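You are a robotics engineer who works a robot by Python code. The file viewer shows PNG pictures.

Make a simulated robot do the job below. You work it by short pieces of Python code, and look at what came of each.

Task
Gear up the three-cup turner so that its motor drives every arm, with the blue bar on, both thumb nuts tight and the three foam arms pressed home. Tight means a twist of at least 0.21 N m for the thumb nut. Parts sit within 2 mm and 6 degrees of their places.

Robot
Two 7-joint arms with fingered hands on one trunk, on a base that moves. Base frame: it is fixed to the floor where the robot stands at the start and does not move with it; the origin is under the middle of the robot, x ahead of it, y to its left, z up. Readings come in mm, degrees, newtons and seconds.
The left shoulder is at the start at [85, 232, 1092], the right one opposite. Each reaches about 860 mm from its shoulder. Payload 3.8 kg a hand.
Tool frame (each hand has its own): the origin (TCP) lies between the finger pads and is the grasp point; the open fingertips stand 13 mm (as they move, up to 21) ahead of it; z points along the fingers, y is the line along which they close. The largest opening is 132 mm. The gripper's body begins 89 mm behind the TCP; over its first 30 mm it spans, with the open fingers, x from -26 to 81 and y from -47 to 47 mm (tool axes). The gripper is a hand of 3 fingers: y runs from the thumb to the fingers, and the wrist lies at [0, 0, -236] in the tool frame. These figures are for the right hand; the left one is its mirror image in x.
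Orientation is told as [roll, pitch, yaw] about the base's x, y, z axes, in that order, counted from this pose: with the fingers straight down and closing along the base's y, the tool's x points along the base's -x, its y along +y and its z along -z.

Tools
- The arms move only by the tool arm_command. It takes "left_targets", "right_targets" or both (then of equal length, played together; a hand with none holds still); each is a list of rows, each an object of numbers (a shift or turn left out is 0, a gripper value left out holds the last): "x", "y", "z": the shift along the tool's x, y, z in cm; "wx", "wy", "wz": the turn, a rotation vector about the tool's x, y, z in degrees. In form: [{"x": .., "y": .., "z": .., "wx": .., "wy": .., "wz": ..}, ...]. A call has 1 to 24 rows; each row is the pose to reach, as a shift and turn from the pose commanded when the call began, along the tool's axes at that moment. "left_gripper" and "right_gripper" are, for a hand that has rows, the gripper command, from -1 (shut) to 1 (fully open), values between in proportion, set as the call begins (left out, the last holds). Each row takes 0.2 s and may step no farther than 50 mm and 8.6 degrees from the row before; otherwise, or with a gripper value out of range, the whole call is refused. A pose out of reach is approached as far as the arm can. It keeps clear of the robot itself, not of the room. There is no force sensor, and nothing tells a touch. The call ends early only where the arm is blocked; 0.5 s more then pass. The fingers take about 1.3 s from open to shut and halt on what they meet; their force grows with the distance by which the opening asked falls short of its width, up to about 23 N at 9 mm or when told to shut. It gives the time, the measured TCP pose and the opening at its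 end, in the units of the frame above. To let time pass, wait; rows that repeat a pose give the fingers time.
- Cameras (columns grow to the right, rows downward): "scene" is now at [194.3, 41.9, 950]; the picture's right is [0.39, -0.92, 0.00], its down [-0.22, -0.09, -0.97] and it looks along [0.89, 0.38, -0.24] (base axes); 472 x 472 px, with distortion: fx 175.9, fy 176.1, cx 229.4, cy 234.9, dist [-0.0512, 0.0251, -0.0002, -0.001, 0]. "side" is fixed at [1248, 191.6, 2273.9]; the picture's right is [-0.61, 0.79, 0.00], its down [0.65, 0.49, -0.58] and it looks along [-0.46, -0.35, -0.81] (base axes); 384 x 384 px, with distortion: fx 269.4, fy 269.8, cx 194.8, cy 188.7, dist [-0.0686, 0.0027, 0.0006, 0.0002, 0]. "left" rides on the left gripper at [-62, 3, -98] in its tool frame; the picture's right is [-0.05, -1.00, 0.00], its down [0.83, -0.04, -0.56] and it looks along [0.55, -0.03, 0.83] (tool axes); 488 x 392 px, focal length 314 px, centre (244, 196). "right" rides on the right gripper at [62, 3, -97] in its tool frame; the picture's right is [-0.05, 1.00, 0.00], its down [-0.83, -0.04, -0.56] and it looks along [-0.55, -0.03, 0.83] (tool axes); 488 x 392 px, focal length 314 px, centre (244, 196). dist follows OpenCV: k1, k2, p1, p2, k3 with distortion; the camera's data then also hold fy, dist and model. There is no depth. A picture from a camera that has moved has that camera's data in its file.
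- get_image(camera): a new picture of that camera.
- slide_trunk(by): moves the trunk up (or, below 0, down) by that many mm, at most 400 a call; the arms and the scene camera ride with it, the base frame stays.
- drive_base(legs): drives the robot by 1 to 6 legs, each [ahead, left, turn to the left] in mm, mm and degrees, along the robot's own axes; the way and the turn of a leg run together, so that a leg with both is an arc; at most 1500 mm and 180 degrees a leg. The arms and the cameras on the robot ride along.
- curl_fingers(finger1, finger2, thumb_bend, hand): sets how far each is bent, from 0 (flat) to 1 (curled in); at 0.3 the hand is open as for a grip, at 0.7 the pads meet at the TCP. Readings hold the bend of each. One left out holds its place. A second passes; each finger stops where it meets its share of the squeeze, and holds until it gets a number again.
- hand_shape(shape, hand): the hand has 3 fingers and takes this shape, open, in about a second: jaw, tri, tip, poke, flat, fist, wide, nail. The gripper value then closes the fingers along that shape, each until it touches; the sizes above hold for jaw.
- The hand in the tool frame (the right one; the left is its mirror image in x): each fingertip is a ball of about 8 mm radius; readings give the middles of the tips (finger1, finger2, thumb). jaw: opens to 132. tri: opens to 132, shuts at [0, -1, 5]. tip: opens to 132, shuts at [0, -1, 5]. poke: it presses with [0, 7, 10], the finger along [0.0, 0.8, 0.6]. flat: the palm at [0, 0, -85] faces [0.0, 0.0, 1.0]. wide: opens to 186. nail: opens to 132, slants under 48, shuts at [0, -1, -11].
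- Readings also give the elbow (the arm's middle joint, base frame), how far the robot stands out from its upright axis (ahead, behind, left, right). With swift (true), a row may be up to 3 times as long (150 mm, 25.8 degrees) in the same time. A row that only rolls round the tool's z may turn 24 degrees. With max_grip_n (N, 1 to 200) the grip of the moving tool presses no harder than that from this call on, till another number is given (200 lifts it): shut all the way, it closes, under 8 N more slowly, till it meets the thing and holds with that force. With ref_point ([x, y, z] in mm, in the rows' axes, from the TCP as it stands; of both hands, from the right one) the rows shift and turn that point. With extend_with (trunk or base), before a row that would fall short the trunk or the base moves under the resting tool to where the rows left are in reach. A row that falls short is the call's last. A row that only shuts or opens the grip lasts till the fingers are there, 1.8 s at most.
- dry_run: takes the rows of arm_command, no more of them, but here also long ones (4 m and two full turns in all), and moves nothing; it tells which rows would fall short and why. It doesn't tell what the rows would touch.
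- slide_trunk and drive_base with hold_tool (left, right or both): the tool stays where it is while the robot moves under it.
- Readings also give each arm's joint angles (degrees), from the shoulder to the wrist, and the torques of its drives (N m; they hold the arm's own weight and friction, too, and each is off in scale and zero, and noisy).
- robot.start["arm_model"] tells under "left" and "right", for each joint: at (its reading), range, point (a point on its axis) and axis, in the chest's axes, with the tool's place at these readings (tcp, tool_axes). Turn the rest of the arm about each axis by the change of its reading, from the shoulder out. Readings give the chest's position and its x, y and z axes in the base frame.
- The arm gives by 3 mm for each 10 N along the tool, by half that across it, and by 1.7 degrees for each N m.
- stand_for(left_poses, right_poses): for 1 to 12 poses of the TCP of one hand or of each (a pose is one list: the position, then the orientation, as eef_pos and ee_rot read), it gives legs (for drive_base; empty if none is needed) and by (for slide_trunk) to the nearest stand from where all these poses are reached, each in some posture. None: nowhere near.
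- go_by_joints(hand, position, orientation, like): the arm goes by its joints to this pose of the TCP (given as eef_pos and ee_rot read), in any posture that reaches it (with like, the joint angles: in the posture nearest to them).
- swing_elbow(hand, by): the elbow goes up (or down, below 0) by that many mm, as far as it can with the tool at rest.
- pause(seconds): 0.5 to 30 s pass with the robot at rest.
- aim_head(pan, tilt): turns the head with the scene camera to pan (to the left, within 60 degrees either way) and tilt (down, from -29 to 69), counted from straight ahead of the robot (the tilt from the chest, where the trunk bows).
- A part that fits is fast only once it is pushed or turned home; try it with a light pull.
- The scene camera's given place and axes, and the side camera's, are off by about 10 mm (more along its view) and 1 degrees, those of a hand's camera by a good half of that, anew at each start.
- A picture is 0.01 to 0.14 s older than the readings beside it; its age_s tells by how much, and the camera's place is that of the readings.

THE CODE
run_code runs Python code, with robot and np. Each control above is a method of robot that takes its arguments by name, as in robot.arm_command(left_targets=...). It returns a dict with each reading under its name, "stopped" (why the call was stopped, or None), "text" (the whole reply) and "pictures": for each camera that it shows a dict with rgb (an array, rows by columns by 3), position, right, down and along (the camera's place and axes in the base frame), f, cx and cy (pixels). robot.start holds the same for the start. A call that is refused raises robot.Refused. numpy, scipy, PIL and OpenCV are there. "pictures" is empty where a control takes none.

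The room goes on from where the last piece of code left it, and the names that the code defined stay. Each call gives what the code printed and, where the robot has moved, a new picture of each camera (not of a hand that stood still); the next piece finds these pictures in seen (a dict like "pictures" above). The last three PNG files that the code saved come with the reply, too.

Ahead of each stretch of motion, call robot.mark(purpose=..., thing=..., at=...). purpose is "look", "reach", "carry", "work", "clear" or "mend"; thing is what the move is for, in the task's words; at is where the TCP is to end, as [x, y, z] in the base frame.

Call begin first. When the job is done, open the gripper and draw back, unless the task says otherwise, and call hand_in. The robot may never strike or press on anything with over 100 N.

Request:
begin()

```text
The code runs in /workdir/runs/start0.
time_s: 0.0
left_eef_pos: [408.3, 330.6, 1117.6]
left_ee_rot: [0.0, 0.1, 0.0]
left_width: 131.8
left_shape: jaw
left_bend: [0.3, 0.3, 0.3]
left_fingertips: [[-12.0, 74.1, 4.8], [12.3, 73.7, 5.7], [0.0, -75.6, 4.2]]
left_joint angles: [145.7, -3.0, 81.5, 104.4, -119.9, -115.2, 9.2]
left_joint torques: [13.32, 3.12, -5.61, -2.58, -0.07, 0.1, 0.0]
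left_elbow: [341.0, 75.1, 1213.5]
right_eef_pos: [428.5, -96.1, 1075.2]
right_ee_rot: [0.0, 0.1, -0.1]
right_width: 131.7
right_shape: jaw
right_bend: [0.3, 0.3, 0.3]
right_fingertips: [[12.2, 74.1, 5.9], [-11.4, 73.9, 4.8], [0.0, -74.9, 4.2]]
right_joint angles: [123.5, 54.8, -50.7, 103.1, 112.2, -115.2, -6.0]
right_joint torques: [17.17, 4.59, 6.77, -2.14, 0.02, 0.16, 0.03]
right_elbow: [372.0, -354.3, 1173.7]
trunk travel left (down, up): [-375.0, 107.0]
robot x, y, heading: [-0.3, 2.7, -0.1]
stands out: [495.0, 280.0, 414.0, 426.0]
chest position: [40.7, 0.9, 1073.6]
chest axes: [[0.8929, 0.0, -0.4503], [0.0, 1.0, 0.0], [0.4503, 0.0, 0.8929]]
head pan, tilt: [22.8, 14.0]
at 0 s; pictures: scene, right, left, side
```

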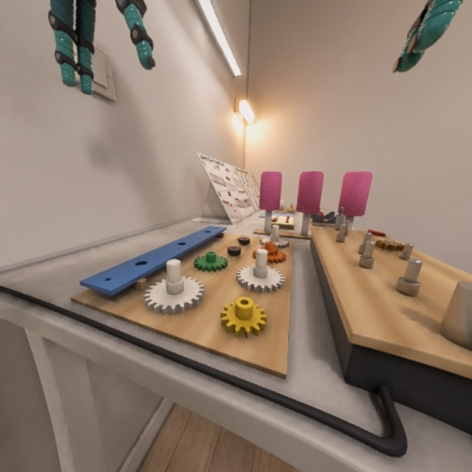

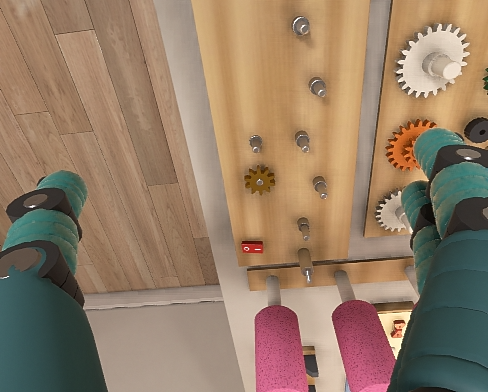

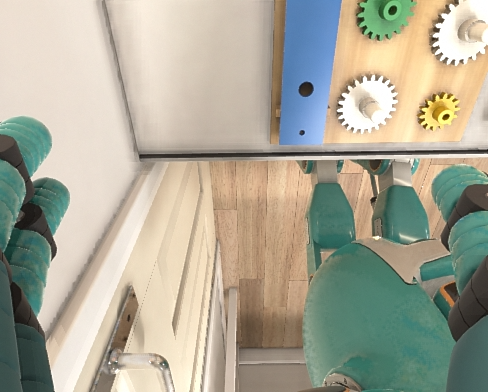

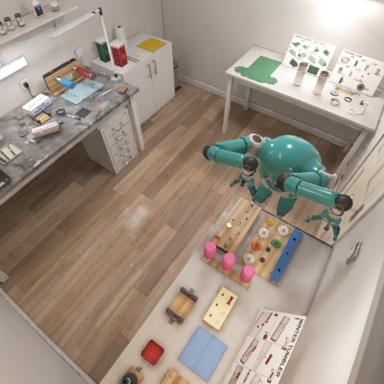

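```python
from PIL import Image
import cv2, json
S=robot.start
print(S.keys())
for k,v in S['pictures'].items():
    print(k,{a:(b if a!='rgb' else b.shape) for a,b in v.items()})
def up(p,name,s=3,box=None):
    im=Image.fromarray(p['rgb'] if isinstance(p,dict) else p)
    if box: im=im.crop(box)
    im=im.resize((int(im.width*s),int(im.height*s)),Image.LANCZOS); im.save(name)
up(S['pictures']['scene'],'a.png',3)
up(S['pictures']['right'],'b.png',3)
up(S['pictures']['side'],'c.png',6,(150,150,384,384))
print(S['arm_model'])
```

```text
dict_keys(['stopped', 'text', 'time_s', 'left_eef_pos', 'left_ee_rot', 'left_width', 'left_shape', 'left_bend', 'left_fingertips', 'left_joint angles', 'left_joint torques', 'left_elbow', 'right_eef_pos', 'right_ee_rot', 'right_width', 'right_shape', 'right_bend', 'right_fingertips', 'right_joint angles', 'right_joint torques', 'right_elbow', 'trunk travel left (down, up)', 'robot x, y, heading', 'stands out', 'chest position', 'chest axes', 'head pan, tilt', 'pictures', 'arm_model'])
scene {'position': array([194.3,  41.9, 950. ]), 'right': array([ 0.388 , -0.9217,  0.    ]), 'down': array([-0.2231, -0.0939, -0.9703]), 'along': array([ 0.8943,  0.3764, -0.2421]), 'f': 175.9, 'cx': 229.4, 'cy': 234.9, 'fy': 176.1, 'dist': array([-0.0512,  0.0251, -0.0002, -0.001 ,  0.    ]), 'model': 'radial', 'age_s': 0.041, 'rgb': (472, 472, 3)}
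right {'position': array([ 367.4,  -92. , 1174.1]), 'right': array([ 5.170e-02,  9.986e-01, -4.000e-04]), 'down': array([ 0.831 , -0.0428,  0.5548]), 'along': array([ 0.554, -0.029, -0.832]), 'f': 313.8, 'cx': 244.0, 'cy': 196.0, 'age_s': 0.029, 'rgb': (392, 488, 3)}
left {'position': array([ 469.9,  334.2, 1214.7]), 'right': array([ 5.250e-02, -9.986e-01, -7.000e-04]), 'down': array([-0.8305, -0.044 ,  0.5552]), 'along': array([-0.5546, -0.0286, -0.8317]), 'f': 313.8, 'cx': 244.0, 'cy': 196.0, 'age_s': 0.044, 'rgb': (392, 488, 3)}
side {'position': array([1248. ,  191.6, 2273.9]), 'right': array([-0.6082,  0.7938,  0.    ]), 'down': array([ 0.6455,  0.4946, -0.582 ]), 'along': array([-0.462 , -0.3539, -0.8132]), 'f': 269.4, 'cx': 194.8, 'cy': 188.7, 'fy': 269.8, 'dist': array([-0.0686,  0.0027,  0.0006,  0.0002,  0.    ]), 'model': 'radial', 'age_s': 0.089, 'rgb': (384, 384, 3)}
{'left': {'at': [145.69, -2.97, 81.54, 104.37, -119.94, -115.17, 9.16], 'range': [[-66.0, 170.0], [-23.0, 147.0], [-147.0, 147.0], [2.0, 144.0], [-164.0, 164.0], [-115.0, 115.0], [-172.0, 172.0]], 'point': [[20.0, 173.9, 0.0], [31.5, 231.9, 35.6], [82.7, 177.9, 97.4], [204.2, 74.9, 260.0], [213.9, 149.7, 325.2], [201.2, 330.6, 415.2], [226.0, 330.6, 366.0]], 'axis': [[0.0, -0.9553, -0.2955], [-0.826, -0.1666, 0.5385], [-0.5292, 0.5584, -0.6389], [-0.8456, -0.2843, 0.4519], [0.0628, -0.8935, -0.4446], [0.8815, -0.1592, 0.4446], [-0.4503, 0.0, 0.8929]], 'slides': [False, False, False, False, False, False, False], 'tcp': [307.6, 330.6, 204.1], 'tool_axes': [[-0.8929, 0.0, -0.4503], [0.0, 1.0, 0.0], [0.4503, 0.0, -0.8929]]}, 'right': {'at': [123.48, 54.83, -50.66, 103.09, 112.15, -115.17, -6.03], 'range': [[-66.0, 170.0], [-23.0, 147.0], [-147.0, 147.0], [2.0, 144.0], [-164.0, 164.0], [-115.0, 115.0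], [-172.0, 172.0]], 'point': [[20.0, -173.9, 0.0], [37.0, -233.6, 30.2], [100.9, -277.5, 88.0], [251.3, -355.8, 239.9], [260.5, -277.7, 301.2], [238.9, -95.6, 386.8], [263.7, -95.6, 337.7]], 'axis': [[0.0, -0.9553, 0.2955], [0.5516, -0.2465, -0.7969], [0.6605, -0.4543, 0.5977], [-0.7495, -0.352, 0.5607], [-0.1064, 0.9, 0.4227], [0.8878, -0.1055, 0.448], [0.4505, 0.0001, -0.8928]], 'slides': [False, False, False, False, False, False, False], 'tcp': [345.4, -95.6, 175.8], 'tool_axes': [[-0.8928, 0.0004, -0.4505], [0.0003, 1.0, 0.0002], [0.4505, 0.0001, -0.8928]]}}
at 0 s; pictures: a.png, b.png, c.png
```

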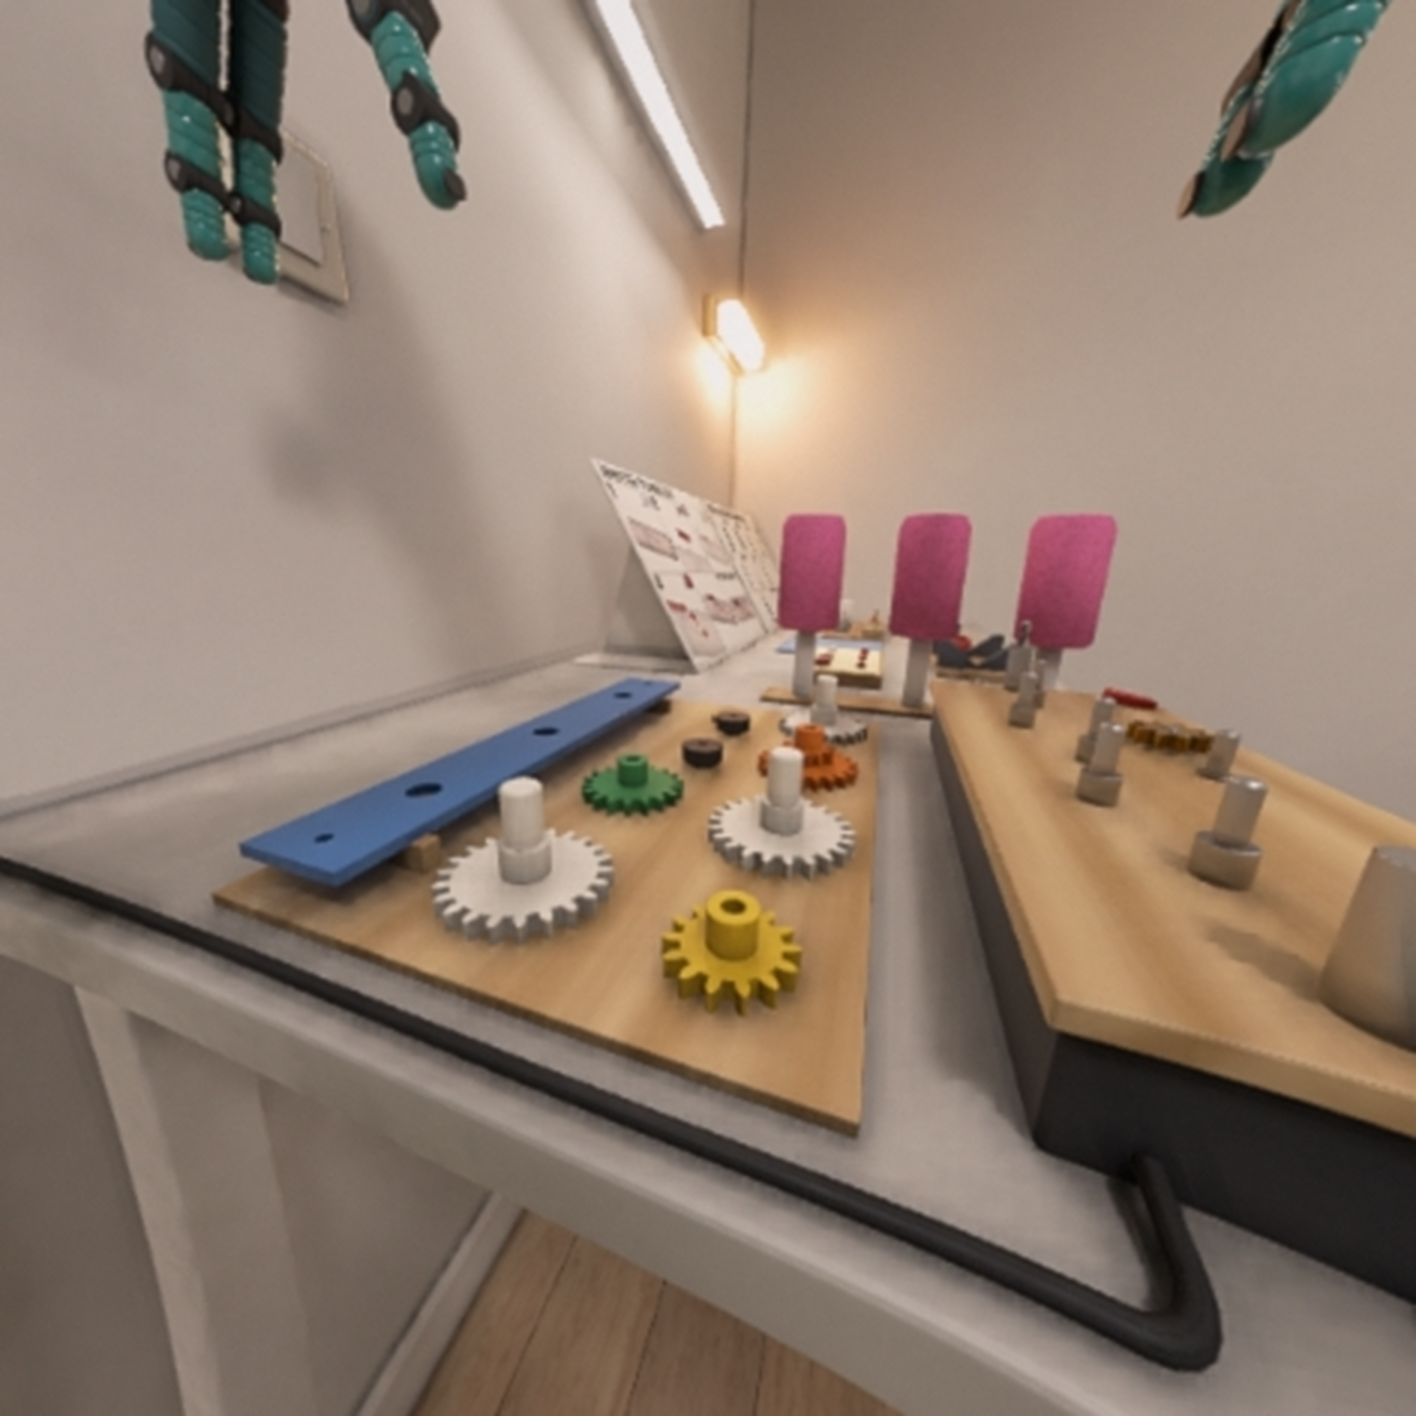

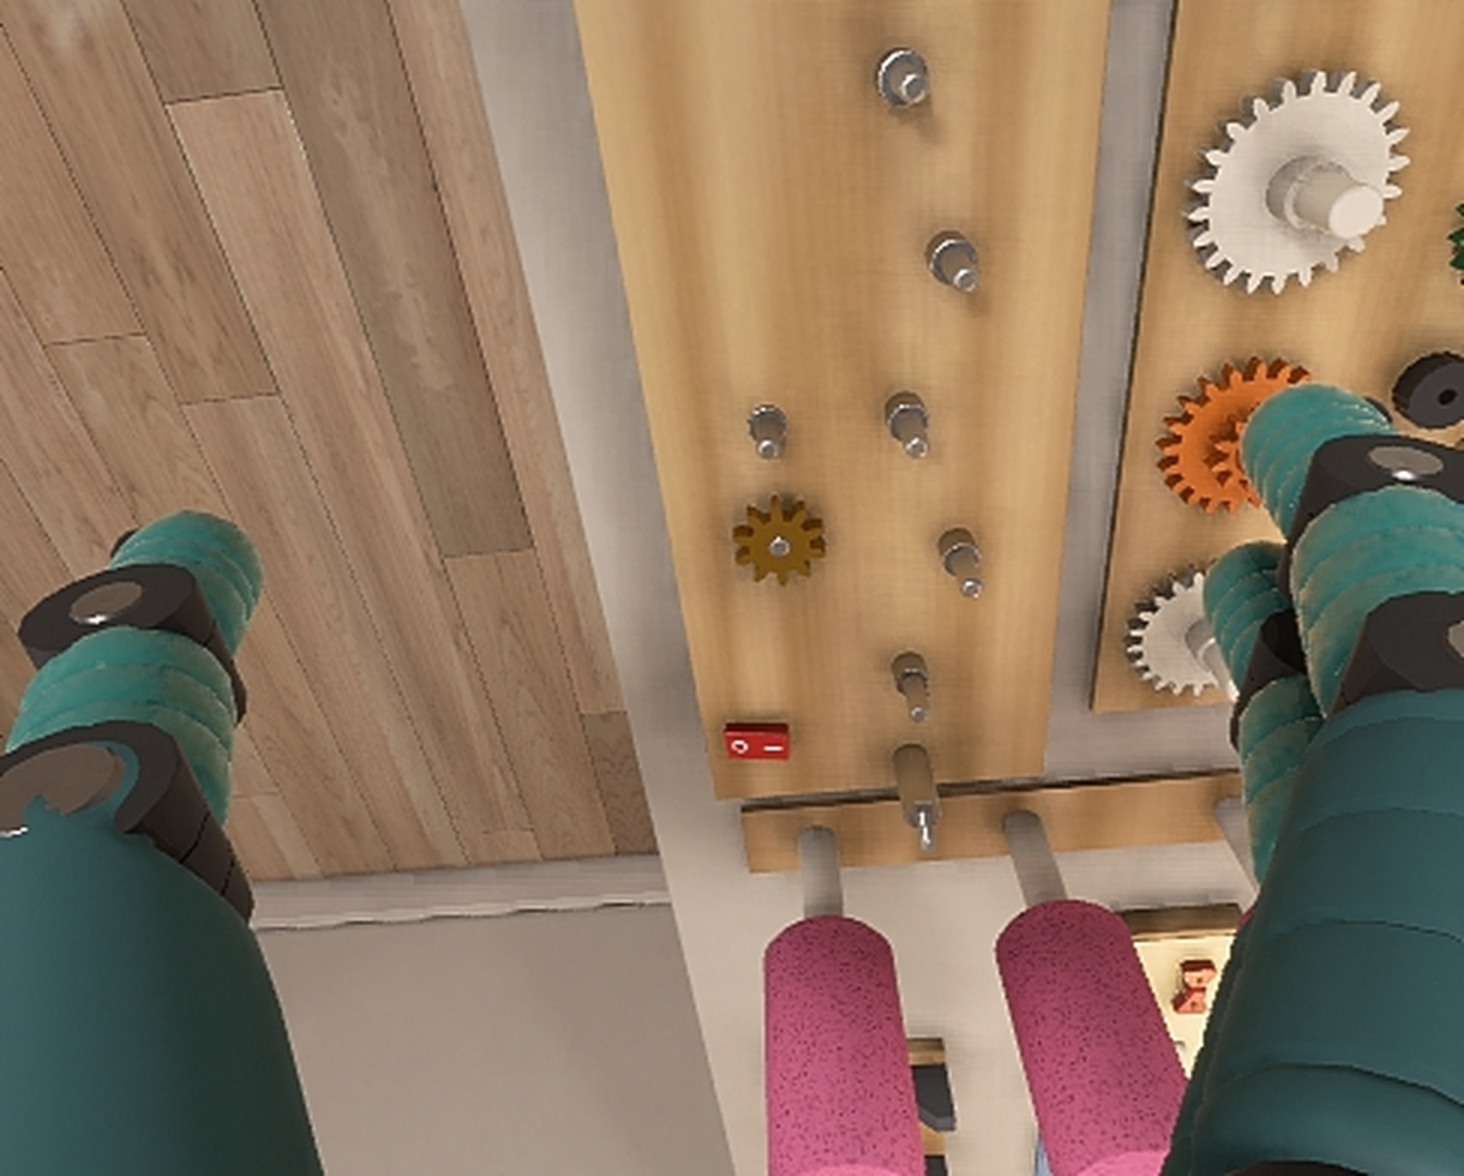

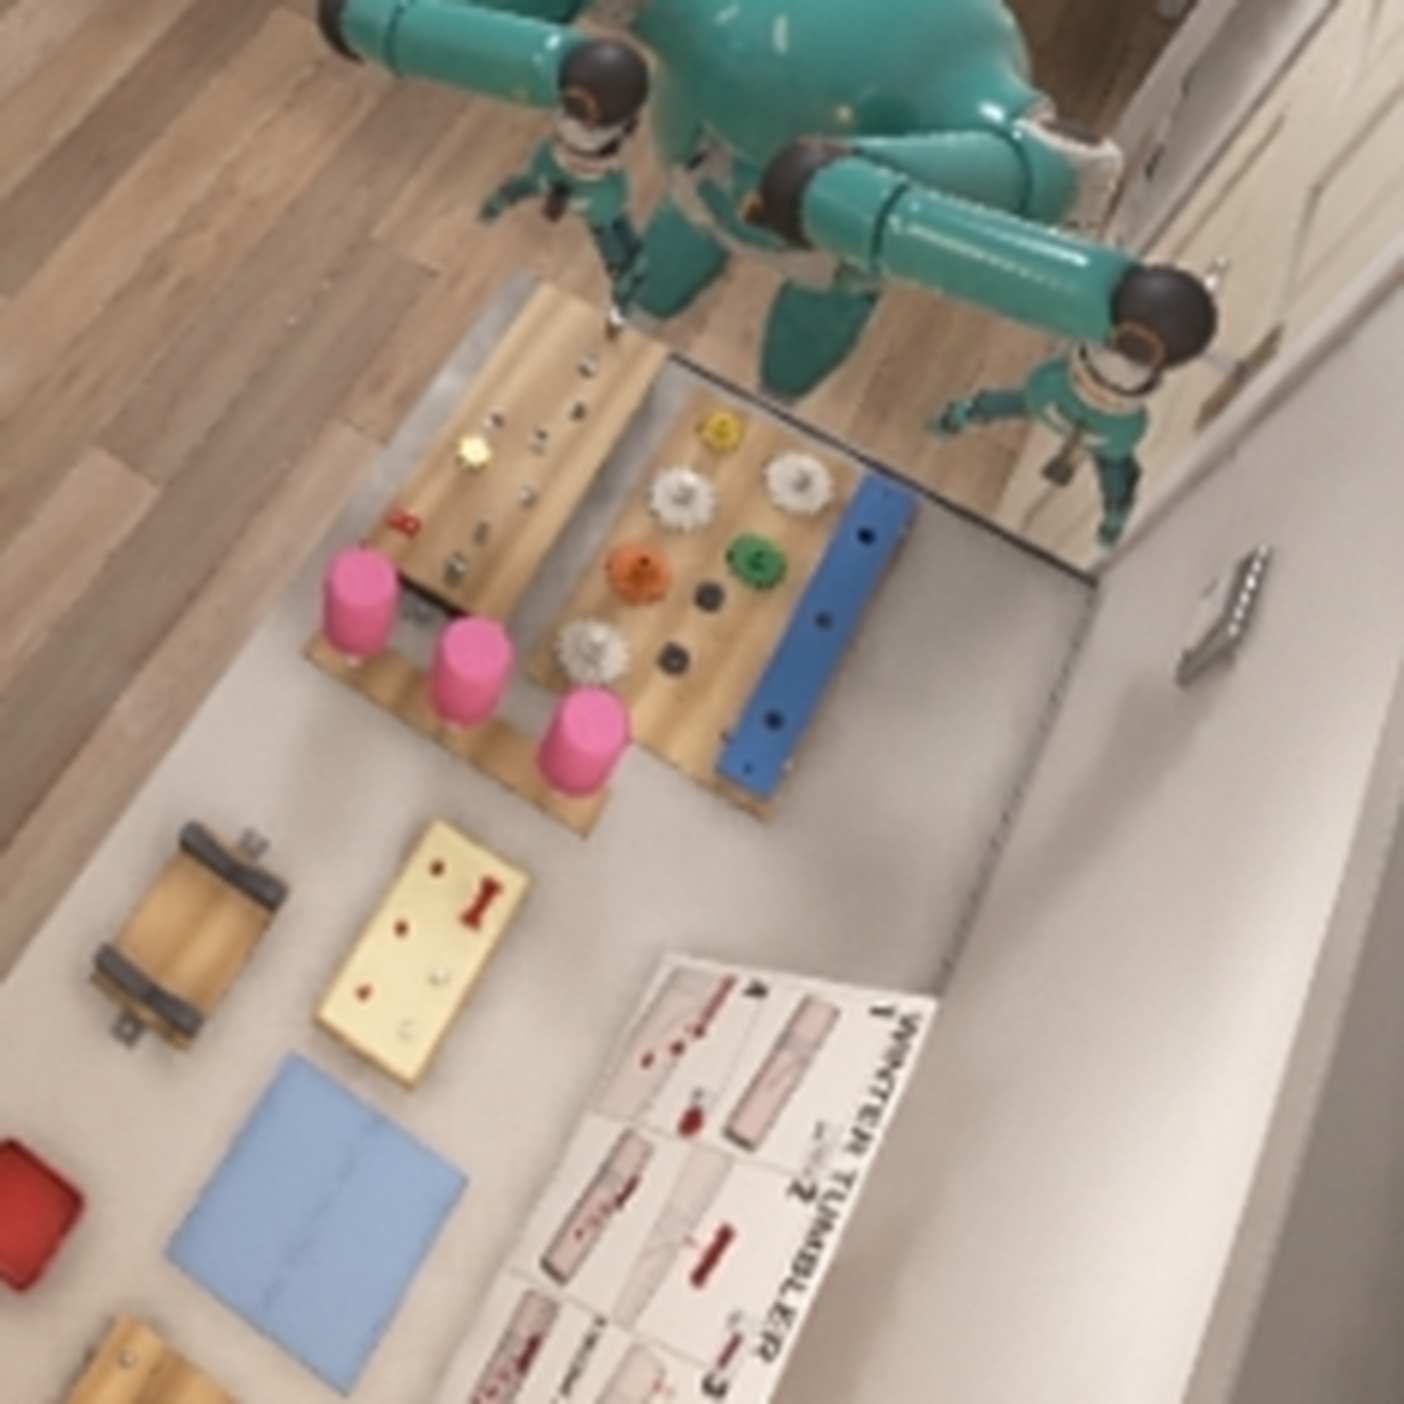

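```python
P0=S['pictures']
def ray(p,u,v):
    if 'dist' in p:
        K=np.array([[p['f'],0,p['cx']],[0,p.get('fy',p['f']),p['cy']],[0,0,1]])
        x,y=cv2.undistortPointsIter(np.array([[[u,v]]],float),K,np.array(p['dist']),None,None,(3,100,1e-9))[0,0]
    else:
        x,y=(u-p['cx'])/p['f'],(v-p['cy'])/p['f']
    d=x*np.array(p['right'])+y*np.array(p['down'])+np.array(p['along'])
    return np.array(p['position'],float),d/np.linalg.norm(d)
def proj(p,X):
    X=np.atleast_2d(np.array(X,float))-np.array(p['position'])
    c=np.stack([X@np.array(p['right']),X@np.array(p['down']),X@np.array(p['along'])],1)
    x,y=c[:,0]/c[:,2],c[:,1]/c[:,2]
    if 'dist' in p:
        k1,k2,p1,p2,k3=p['dist']; r2=x*x+y*y; g=1+k1*r2+k2*r2**2+k3*r2**3
        x,y=x*g+2*p1*x*y+p2*(r2+2*x*x), y*g+p1*(r2+2*y*y)+2*p2*x*y
    return np.stack([x*p['f']+p['cx'],y*p.get('fy',p['f'])+p['cy']],1)
def onz(p,u,v,z):
    o,d=ray(p,u,v); return o+d*(z-o[2])/d[2]
def tri(*obs):
    A=np.zeros((3,3));b=np.zeros(3);R=[]
    for p,u,v in obs:
        o,d=ray(p,u,v);M=np.eye(3)-np.outer(d,d);A+=M;b+=M@o;R.append((o,M))
    X=np.linalg.solve(A,b)
    return X.round(1),[round(float(np.linalg.norm(M@(X-o))),1) for o,M in R]
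from PIL import ImageDraw
def zoom(p,box,name,s=None,grid=10,marks=None):
    rgb=p['rgb'] if isinstance(p,dict) else p
    x0,y0,x1,y1=box
    if s is None: s=max(1,int(1300/max(x1-x0,y1-y0)))
    im=Image.fromarray(rgb).crop(box).resize(((x1-x0)*s,(y1-y0)*s),Image.BICUBIC)
    d=ImageDraw.Draw(im)
    if grid:
        for x in range((x0//grid+1)*grid,x1,grid):
            X=(x-x0+.5)*s; d.line([(X,0),(X,8)],fill=(255,0,0)); d.text((X+2,8),str(x),fill=(255,0,0))
        for y in range((y0//grid+1)*grid,y1,grid):
            Y=(y-y0+.5)*s; d.line([(0,Y),(8,Y)],fill=(255,0,0)); d.text((10,Y-5),str(y),fill=(255,0,0))
        for x in range((x0//grid+1)*grid,x1,grid):
            for y in range((y0//grid+1)*grid,y1,grid):
                X=(x-x0+.5)*s;Y=(y-y0+.5)*s; d.ellipse([X-1,Y-1,X+1,Y+1],fill=(0,255,255))
    if marks is not None:
        for m in marks:
            X=(m[0]-x0+.5)*s;Y=(m[1]-y0+.5)*s; d.ellipse([X-1.5,Y-1.5,X+1.5,Y+1.5],fill=(255,0,0))
    im.save(name); return im
zoom(P0['left'],(260,0,488,160),'a.png',6)
zoom(P0['scene'],(130,210,310,350),'b.png',8)
zoom(P0['scene'],(300,190,472,350),'c.png',8)
```

```text
at 0 s; pictures: a.png, b.png, c.png
```

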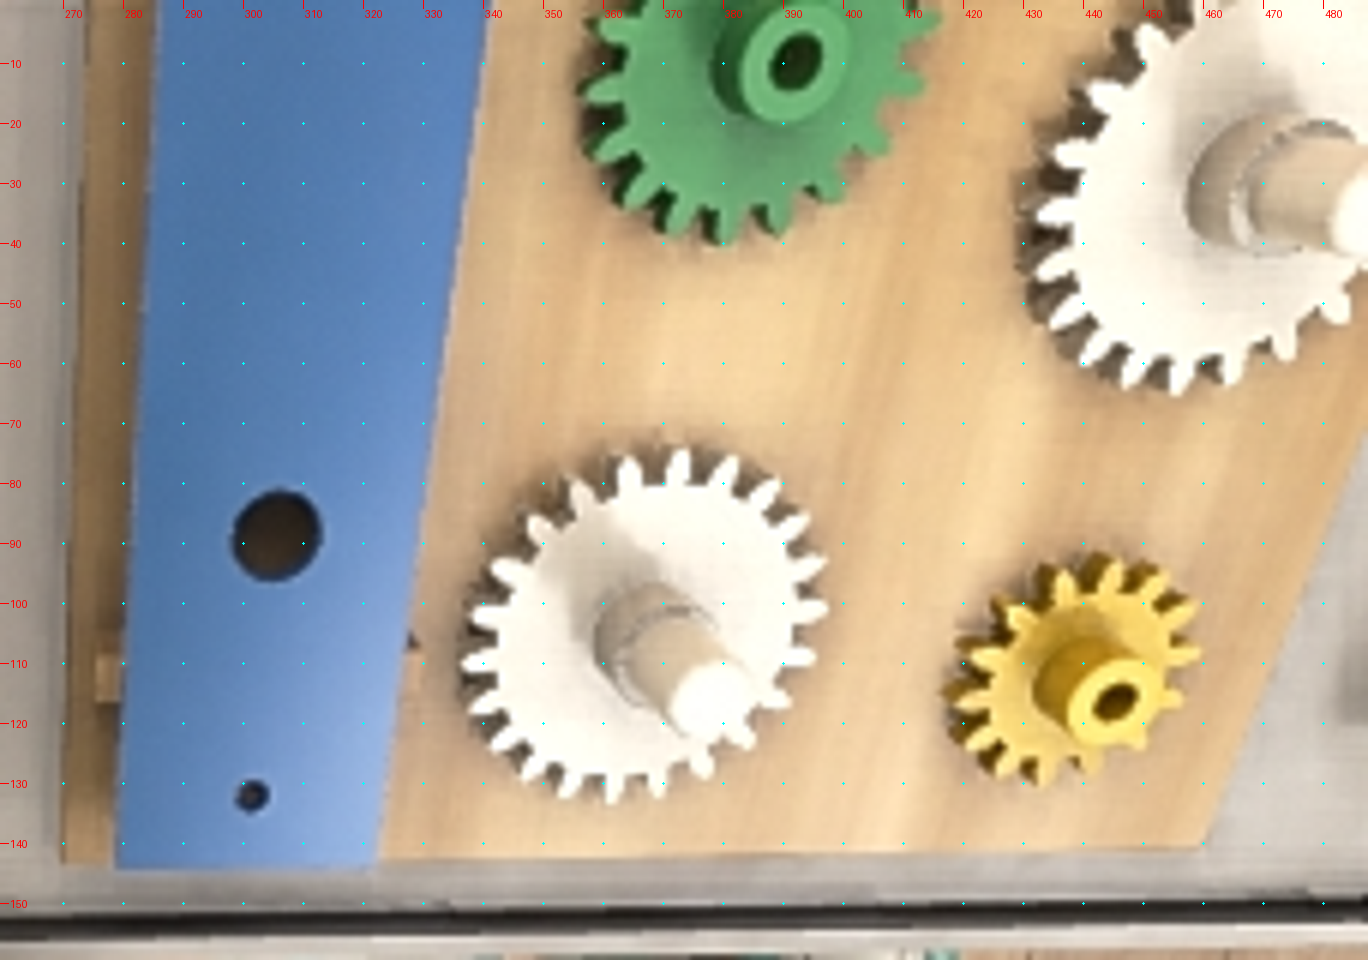

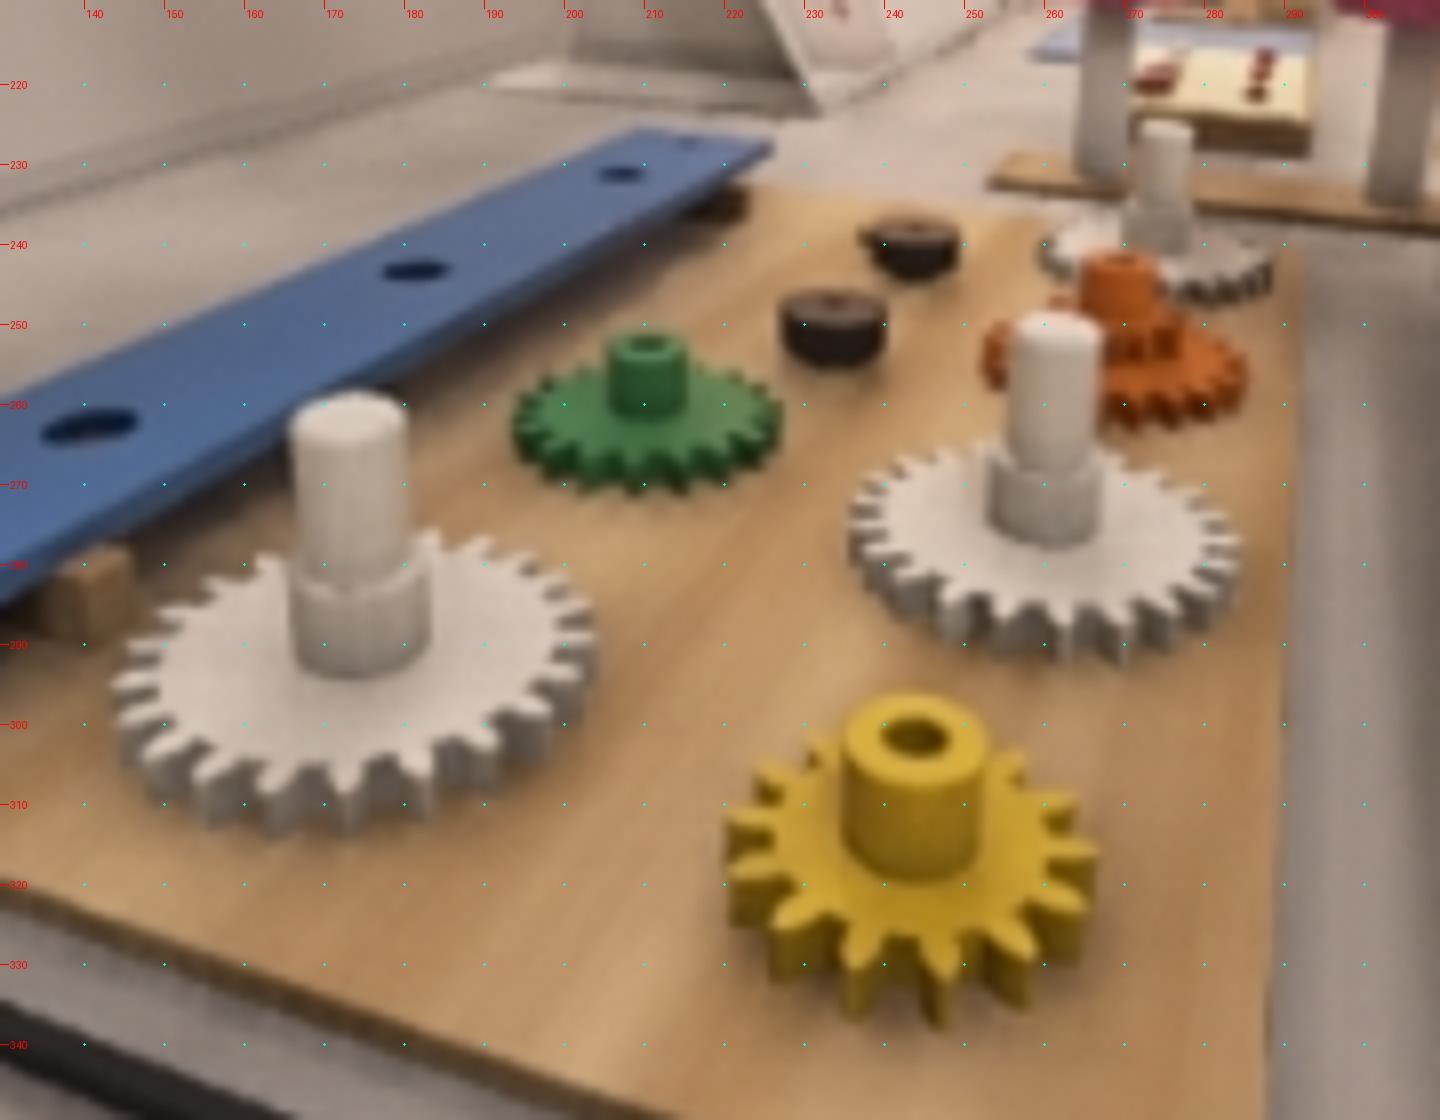

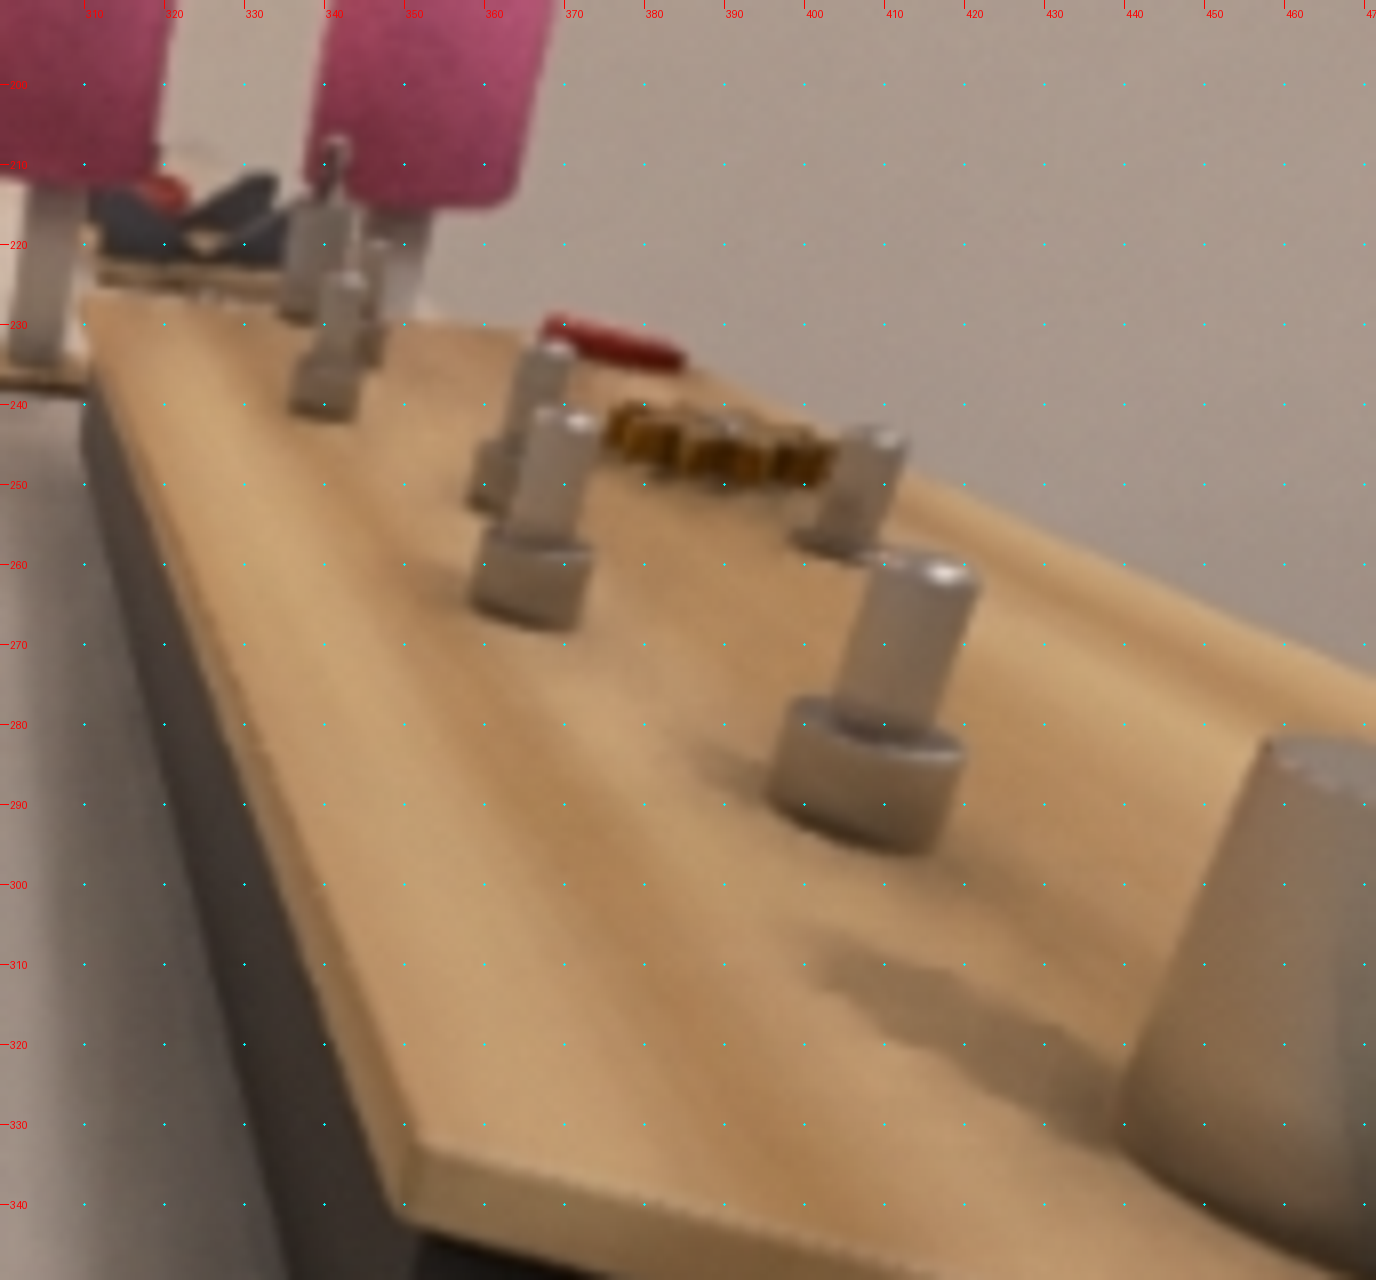

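```python
zoom(P0['right'],(230,0,350,150),'a.png',9)
zoom(P0['right'],(230,130,350,300),'b.png',8)
zoom(P0['right'],(360,0,488,250),'c.png',5)
```

```text
at 0 s; pictures: a.png, b.png, c.png
```

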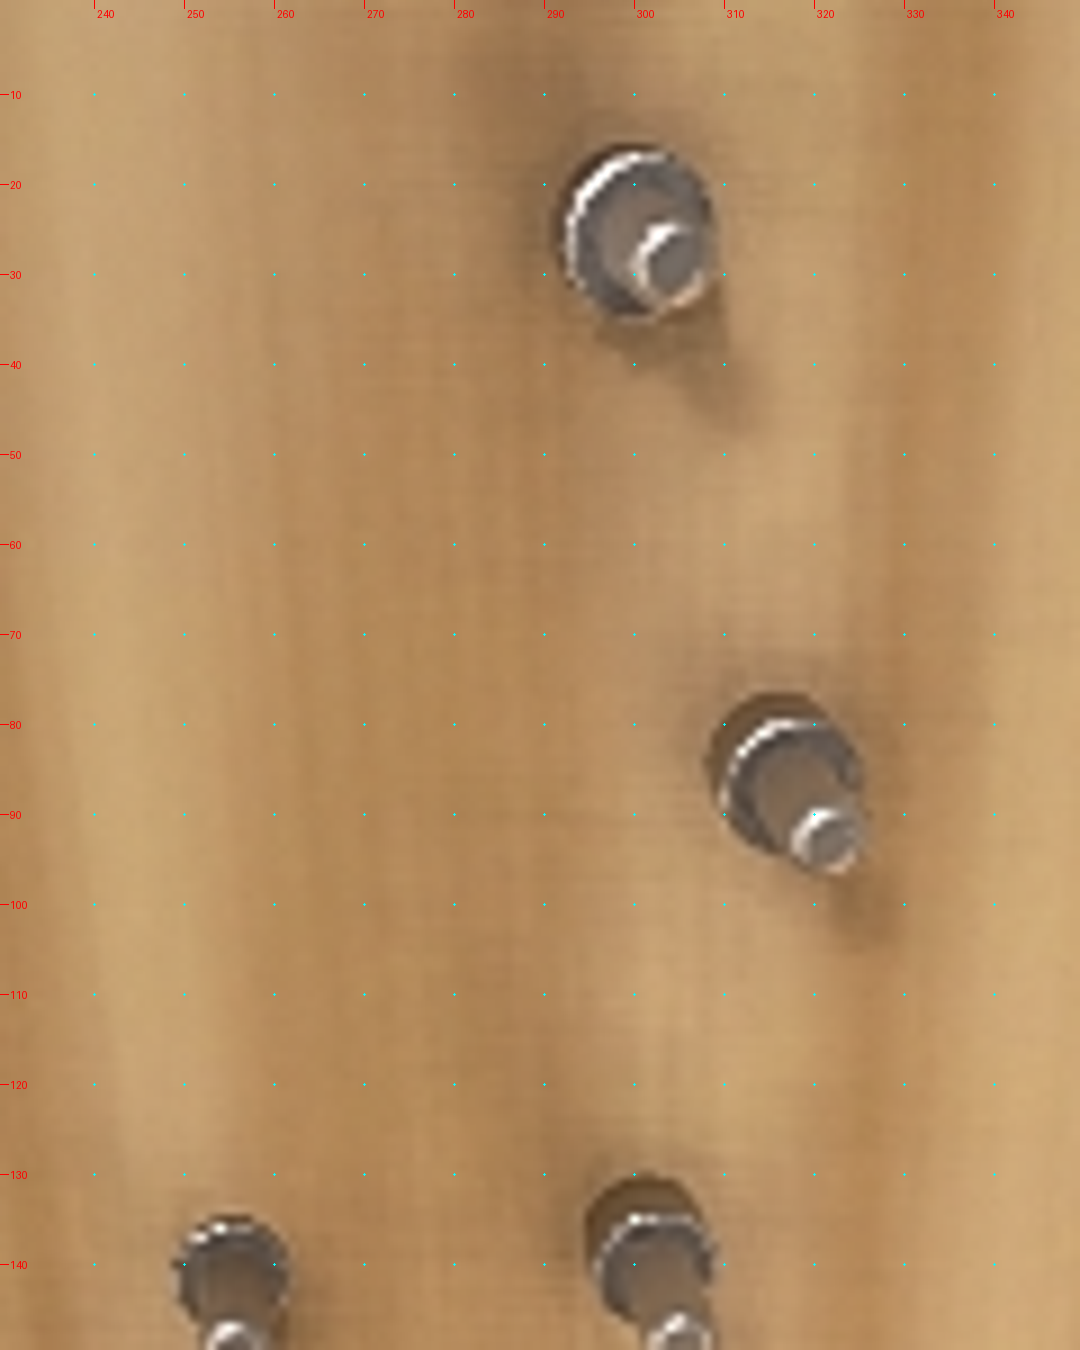

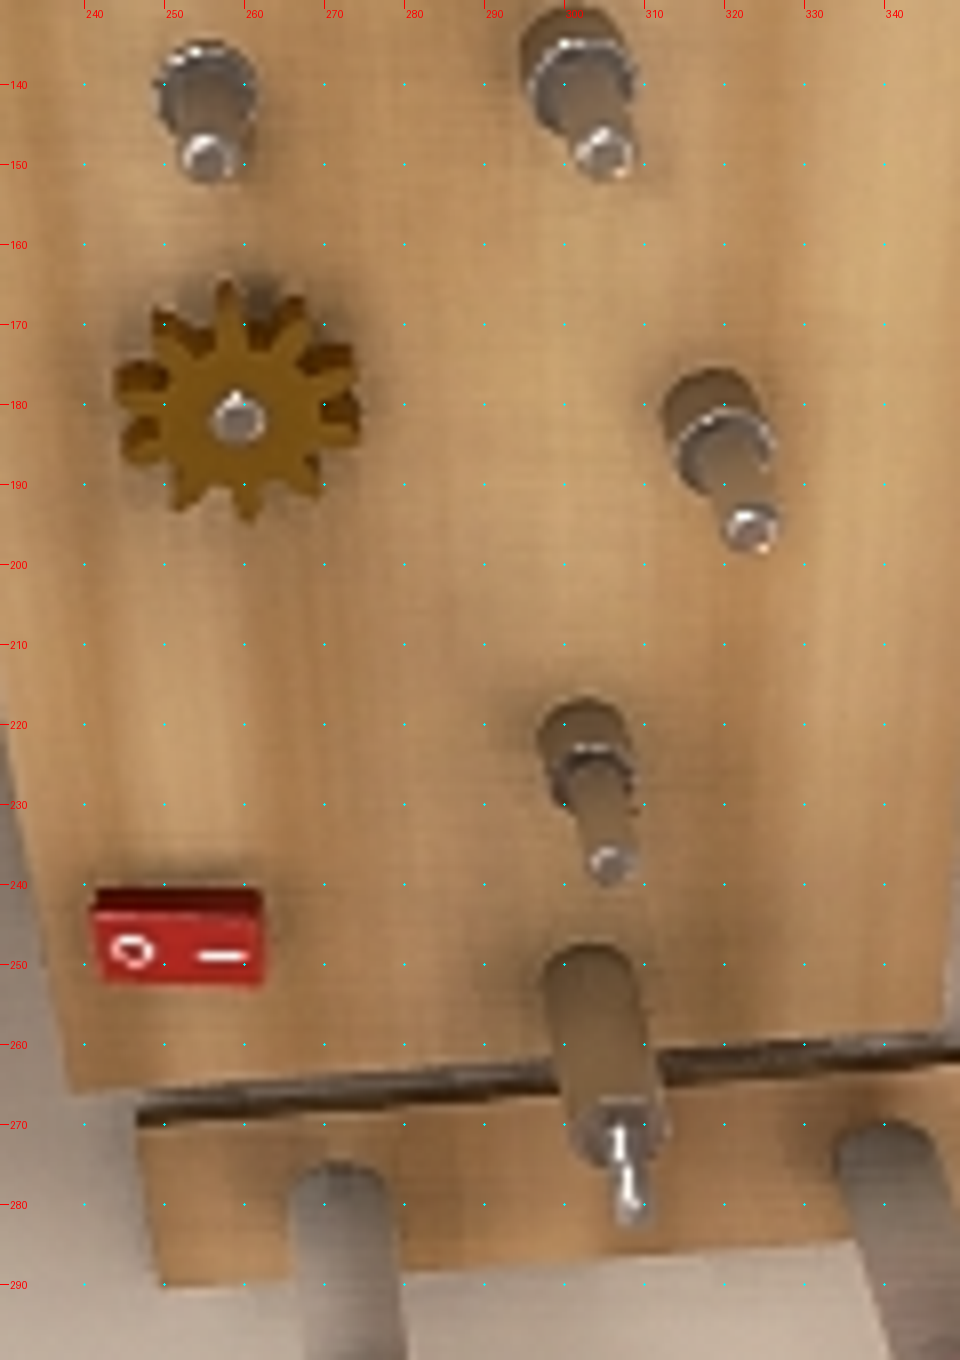

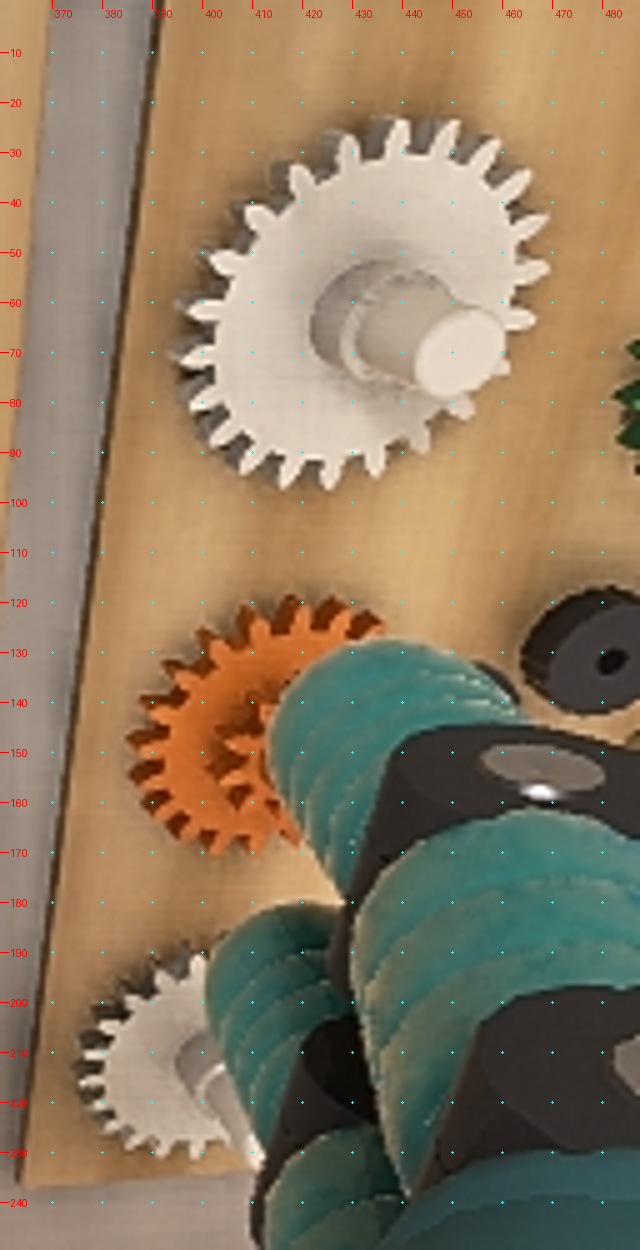

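```python
sc,rc,lc,sd=P0['scene'],P0['right'],P0['left'],P0['side']
print('A1',tri((sc,415.3,260.3),(rc,304.3,29)))
print('I1',tri((sc,370.5,241.8),(rc,321.2,93)))
print('A2',tri((sc,368,232.7),(rc,304.8,148.6)))
print('I2',tri((sc,343,224),(rc,323.5,195.6)))
print('A3',tri((sc,347,220),(rc,305.5,237.5)))
print('C',tri((sc,409.5,243.7),(rc,255.4,149.2)))
print('M',tri((sc,390.5,242.5),(rc,259.3,182)))
print('post2 top',tri((sc,341.5,207),(rc,308.5,280.5)))
print('W2 top',tri((sc,261.6,250.3),(rc,451.5,70)))
print('W1 top',tri((sc,173.2,261.5),(lc,378,116)))
print('Y top',tri((sc,244,301.7),(lc,445.3,116.3)))
print('G top',tri((sc,210.3,252.5),(lc,392.2,9.5)))
print('N1',tri((sc,233.5,247.3),(rc,482,132)))
print('bar h1',tri((sc,140.5,262.7),(lc,305.5,88.7)))
print('bar s1',tri((sc,107.8,279),(lc,301.4,132)))
print('tray corner',tri((sc,285.5,376),(lc,459.5,140.5)), tri((sc,71.5,298),(lc,269.7,143)))
```

```text
A1 (array([394.7, -51.1, 891.8]), [6.3, 6.3])
I1 (array([446.3, -33.4, 893.3]), [5.5, 5.5])
A2 (array([498.6, -45. , 894.4]), [5.5, 5.5])
I2 (array([553.5, -22.6, 896.4]), [5.3, 5.3])
A3 (array([610.4, -38.9, 896.6]), [6.0, 6.0])
C (array([501.2, -93.5, 882.8]), [6.7, 6.7])
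M (array([546.4, -90.6, 872.2]), [7.1, 7.1])
post2 top (array([659.1, -35.2, 918.6]), [4.9, 4.9])
W2 top (array([441.6,  95.5, 865.4]), [1.9, 1.9])
W1 top (array([353.2, 178.9, 867.7]), [3.8, 3.8])
Y top (array([349. ,  86. , 840.7]), [4.6, 4.6])
G top (array([456.6, 186.1, 844.5]), [3.2, 3.2])
N1 (array([518.3, 169.7, 837.1]), [0.8, 0.8])
bar h1 (array([372.6, 260.7, 844.3]), [3.7, 3.7])
bar s1 (array([319.1, 256.5, 843.3]), [3.6, 3.6])
tray corner (array([308.1,  36.8, 814.7]), [6.0, 6.0]) (array([293.2, 291.9, 822.4]), [3.1, 3.1])
at 0 s; pictures: none, as the robot has not moved
```

```python
import time
for n,(u,v) in dict(A1=(304.3,29),I1=(321.2,93),A2=(304.8,148.6),I2=(323.5,195.6),A3=(305.5,237.5),C=(255.4,149.2)).items():
    print(n,onz(rc,u,v,890).round(1))
print('foam base',[onz(rc,u,v,822).round(1) for u,v in [(272,278),(340,274),(411,270)]])
print(tri((sc,303.8,234.5),(rc,340,274)))
print('foam tops',tri((sc,311.5,172.5),(sd,228.8,258.3)),tri((sc,357.5,173),(sd,210.3,246.6)),tri((sc,271.5,172.5),(sd,249,269.8)))
for n,(u,v,z) in dict(P1=(252.3,203,915),P2=(226,244,915),barN=(297.3,232.3,843),barF=(274.5,278,843),W3=(248.7,258.5,840),O=(256.5,245,840),N1=(268,249.5,835),N2=(262.2,260,835),Y=(270,221.5,835),A1=(248,210.7,885)).items():
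    print(n,onz(sd,u,v,z).round(1))
zoom(sd,(190,185,310,295),'a.png',11)
zoom(sc,(250,160,390,250),'b.png',10)
```

```text
A1 [398.1 -45.2 890. ]
I1 [449.7 -27.4 890. ]
A2 [503.4 -39.  890. ]
I2 [560.5 -15.6 890. ]
A3 [619.8 -31.7 890. ]
C [501.6 -87.8 890. ]
foam base [array([765. , -66.9, 822. ]), array([761.2,  42.8, 822. ]), array([757.7, 155.2, 822. ])]
(array([754.3,  36.8, 825.5]), [4.5, 4.5])
foam tops (array([ 757.7,   27.7, 1002.2]), [0.9, 0.9]) (array([761. , -82.7, 998.1]), [0.2, 0.2]) (array([ 747.8,  137.7, 1004.3]), [1.2, 1.2])
P1 [349.8 -62.2 915. ]
P2 [665.4 -41.4 915. ]
barN [317.5 242.7 843. ]
barF [640.8 262.4 843. ]
W3 [629.1  94.8 840. ]
O [532.6  88.7 840. ]
N1 [514.4 154.9 835. ]
N2 [589.  159.3 835. ]
Y [346.8  76.9 835. ]
A1 [393.3 -60.5 885. ]
at 0 s; pictures: a.png, b.png
```

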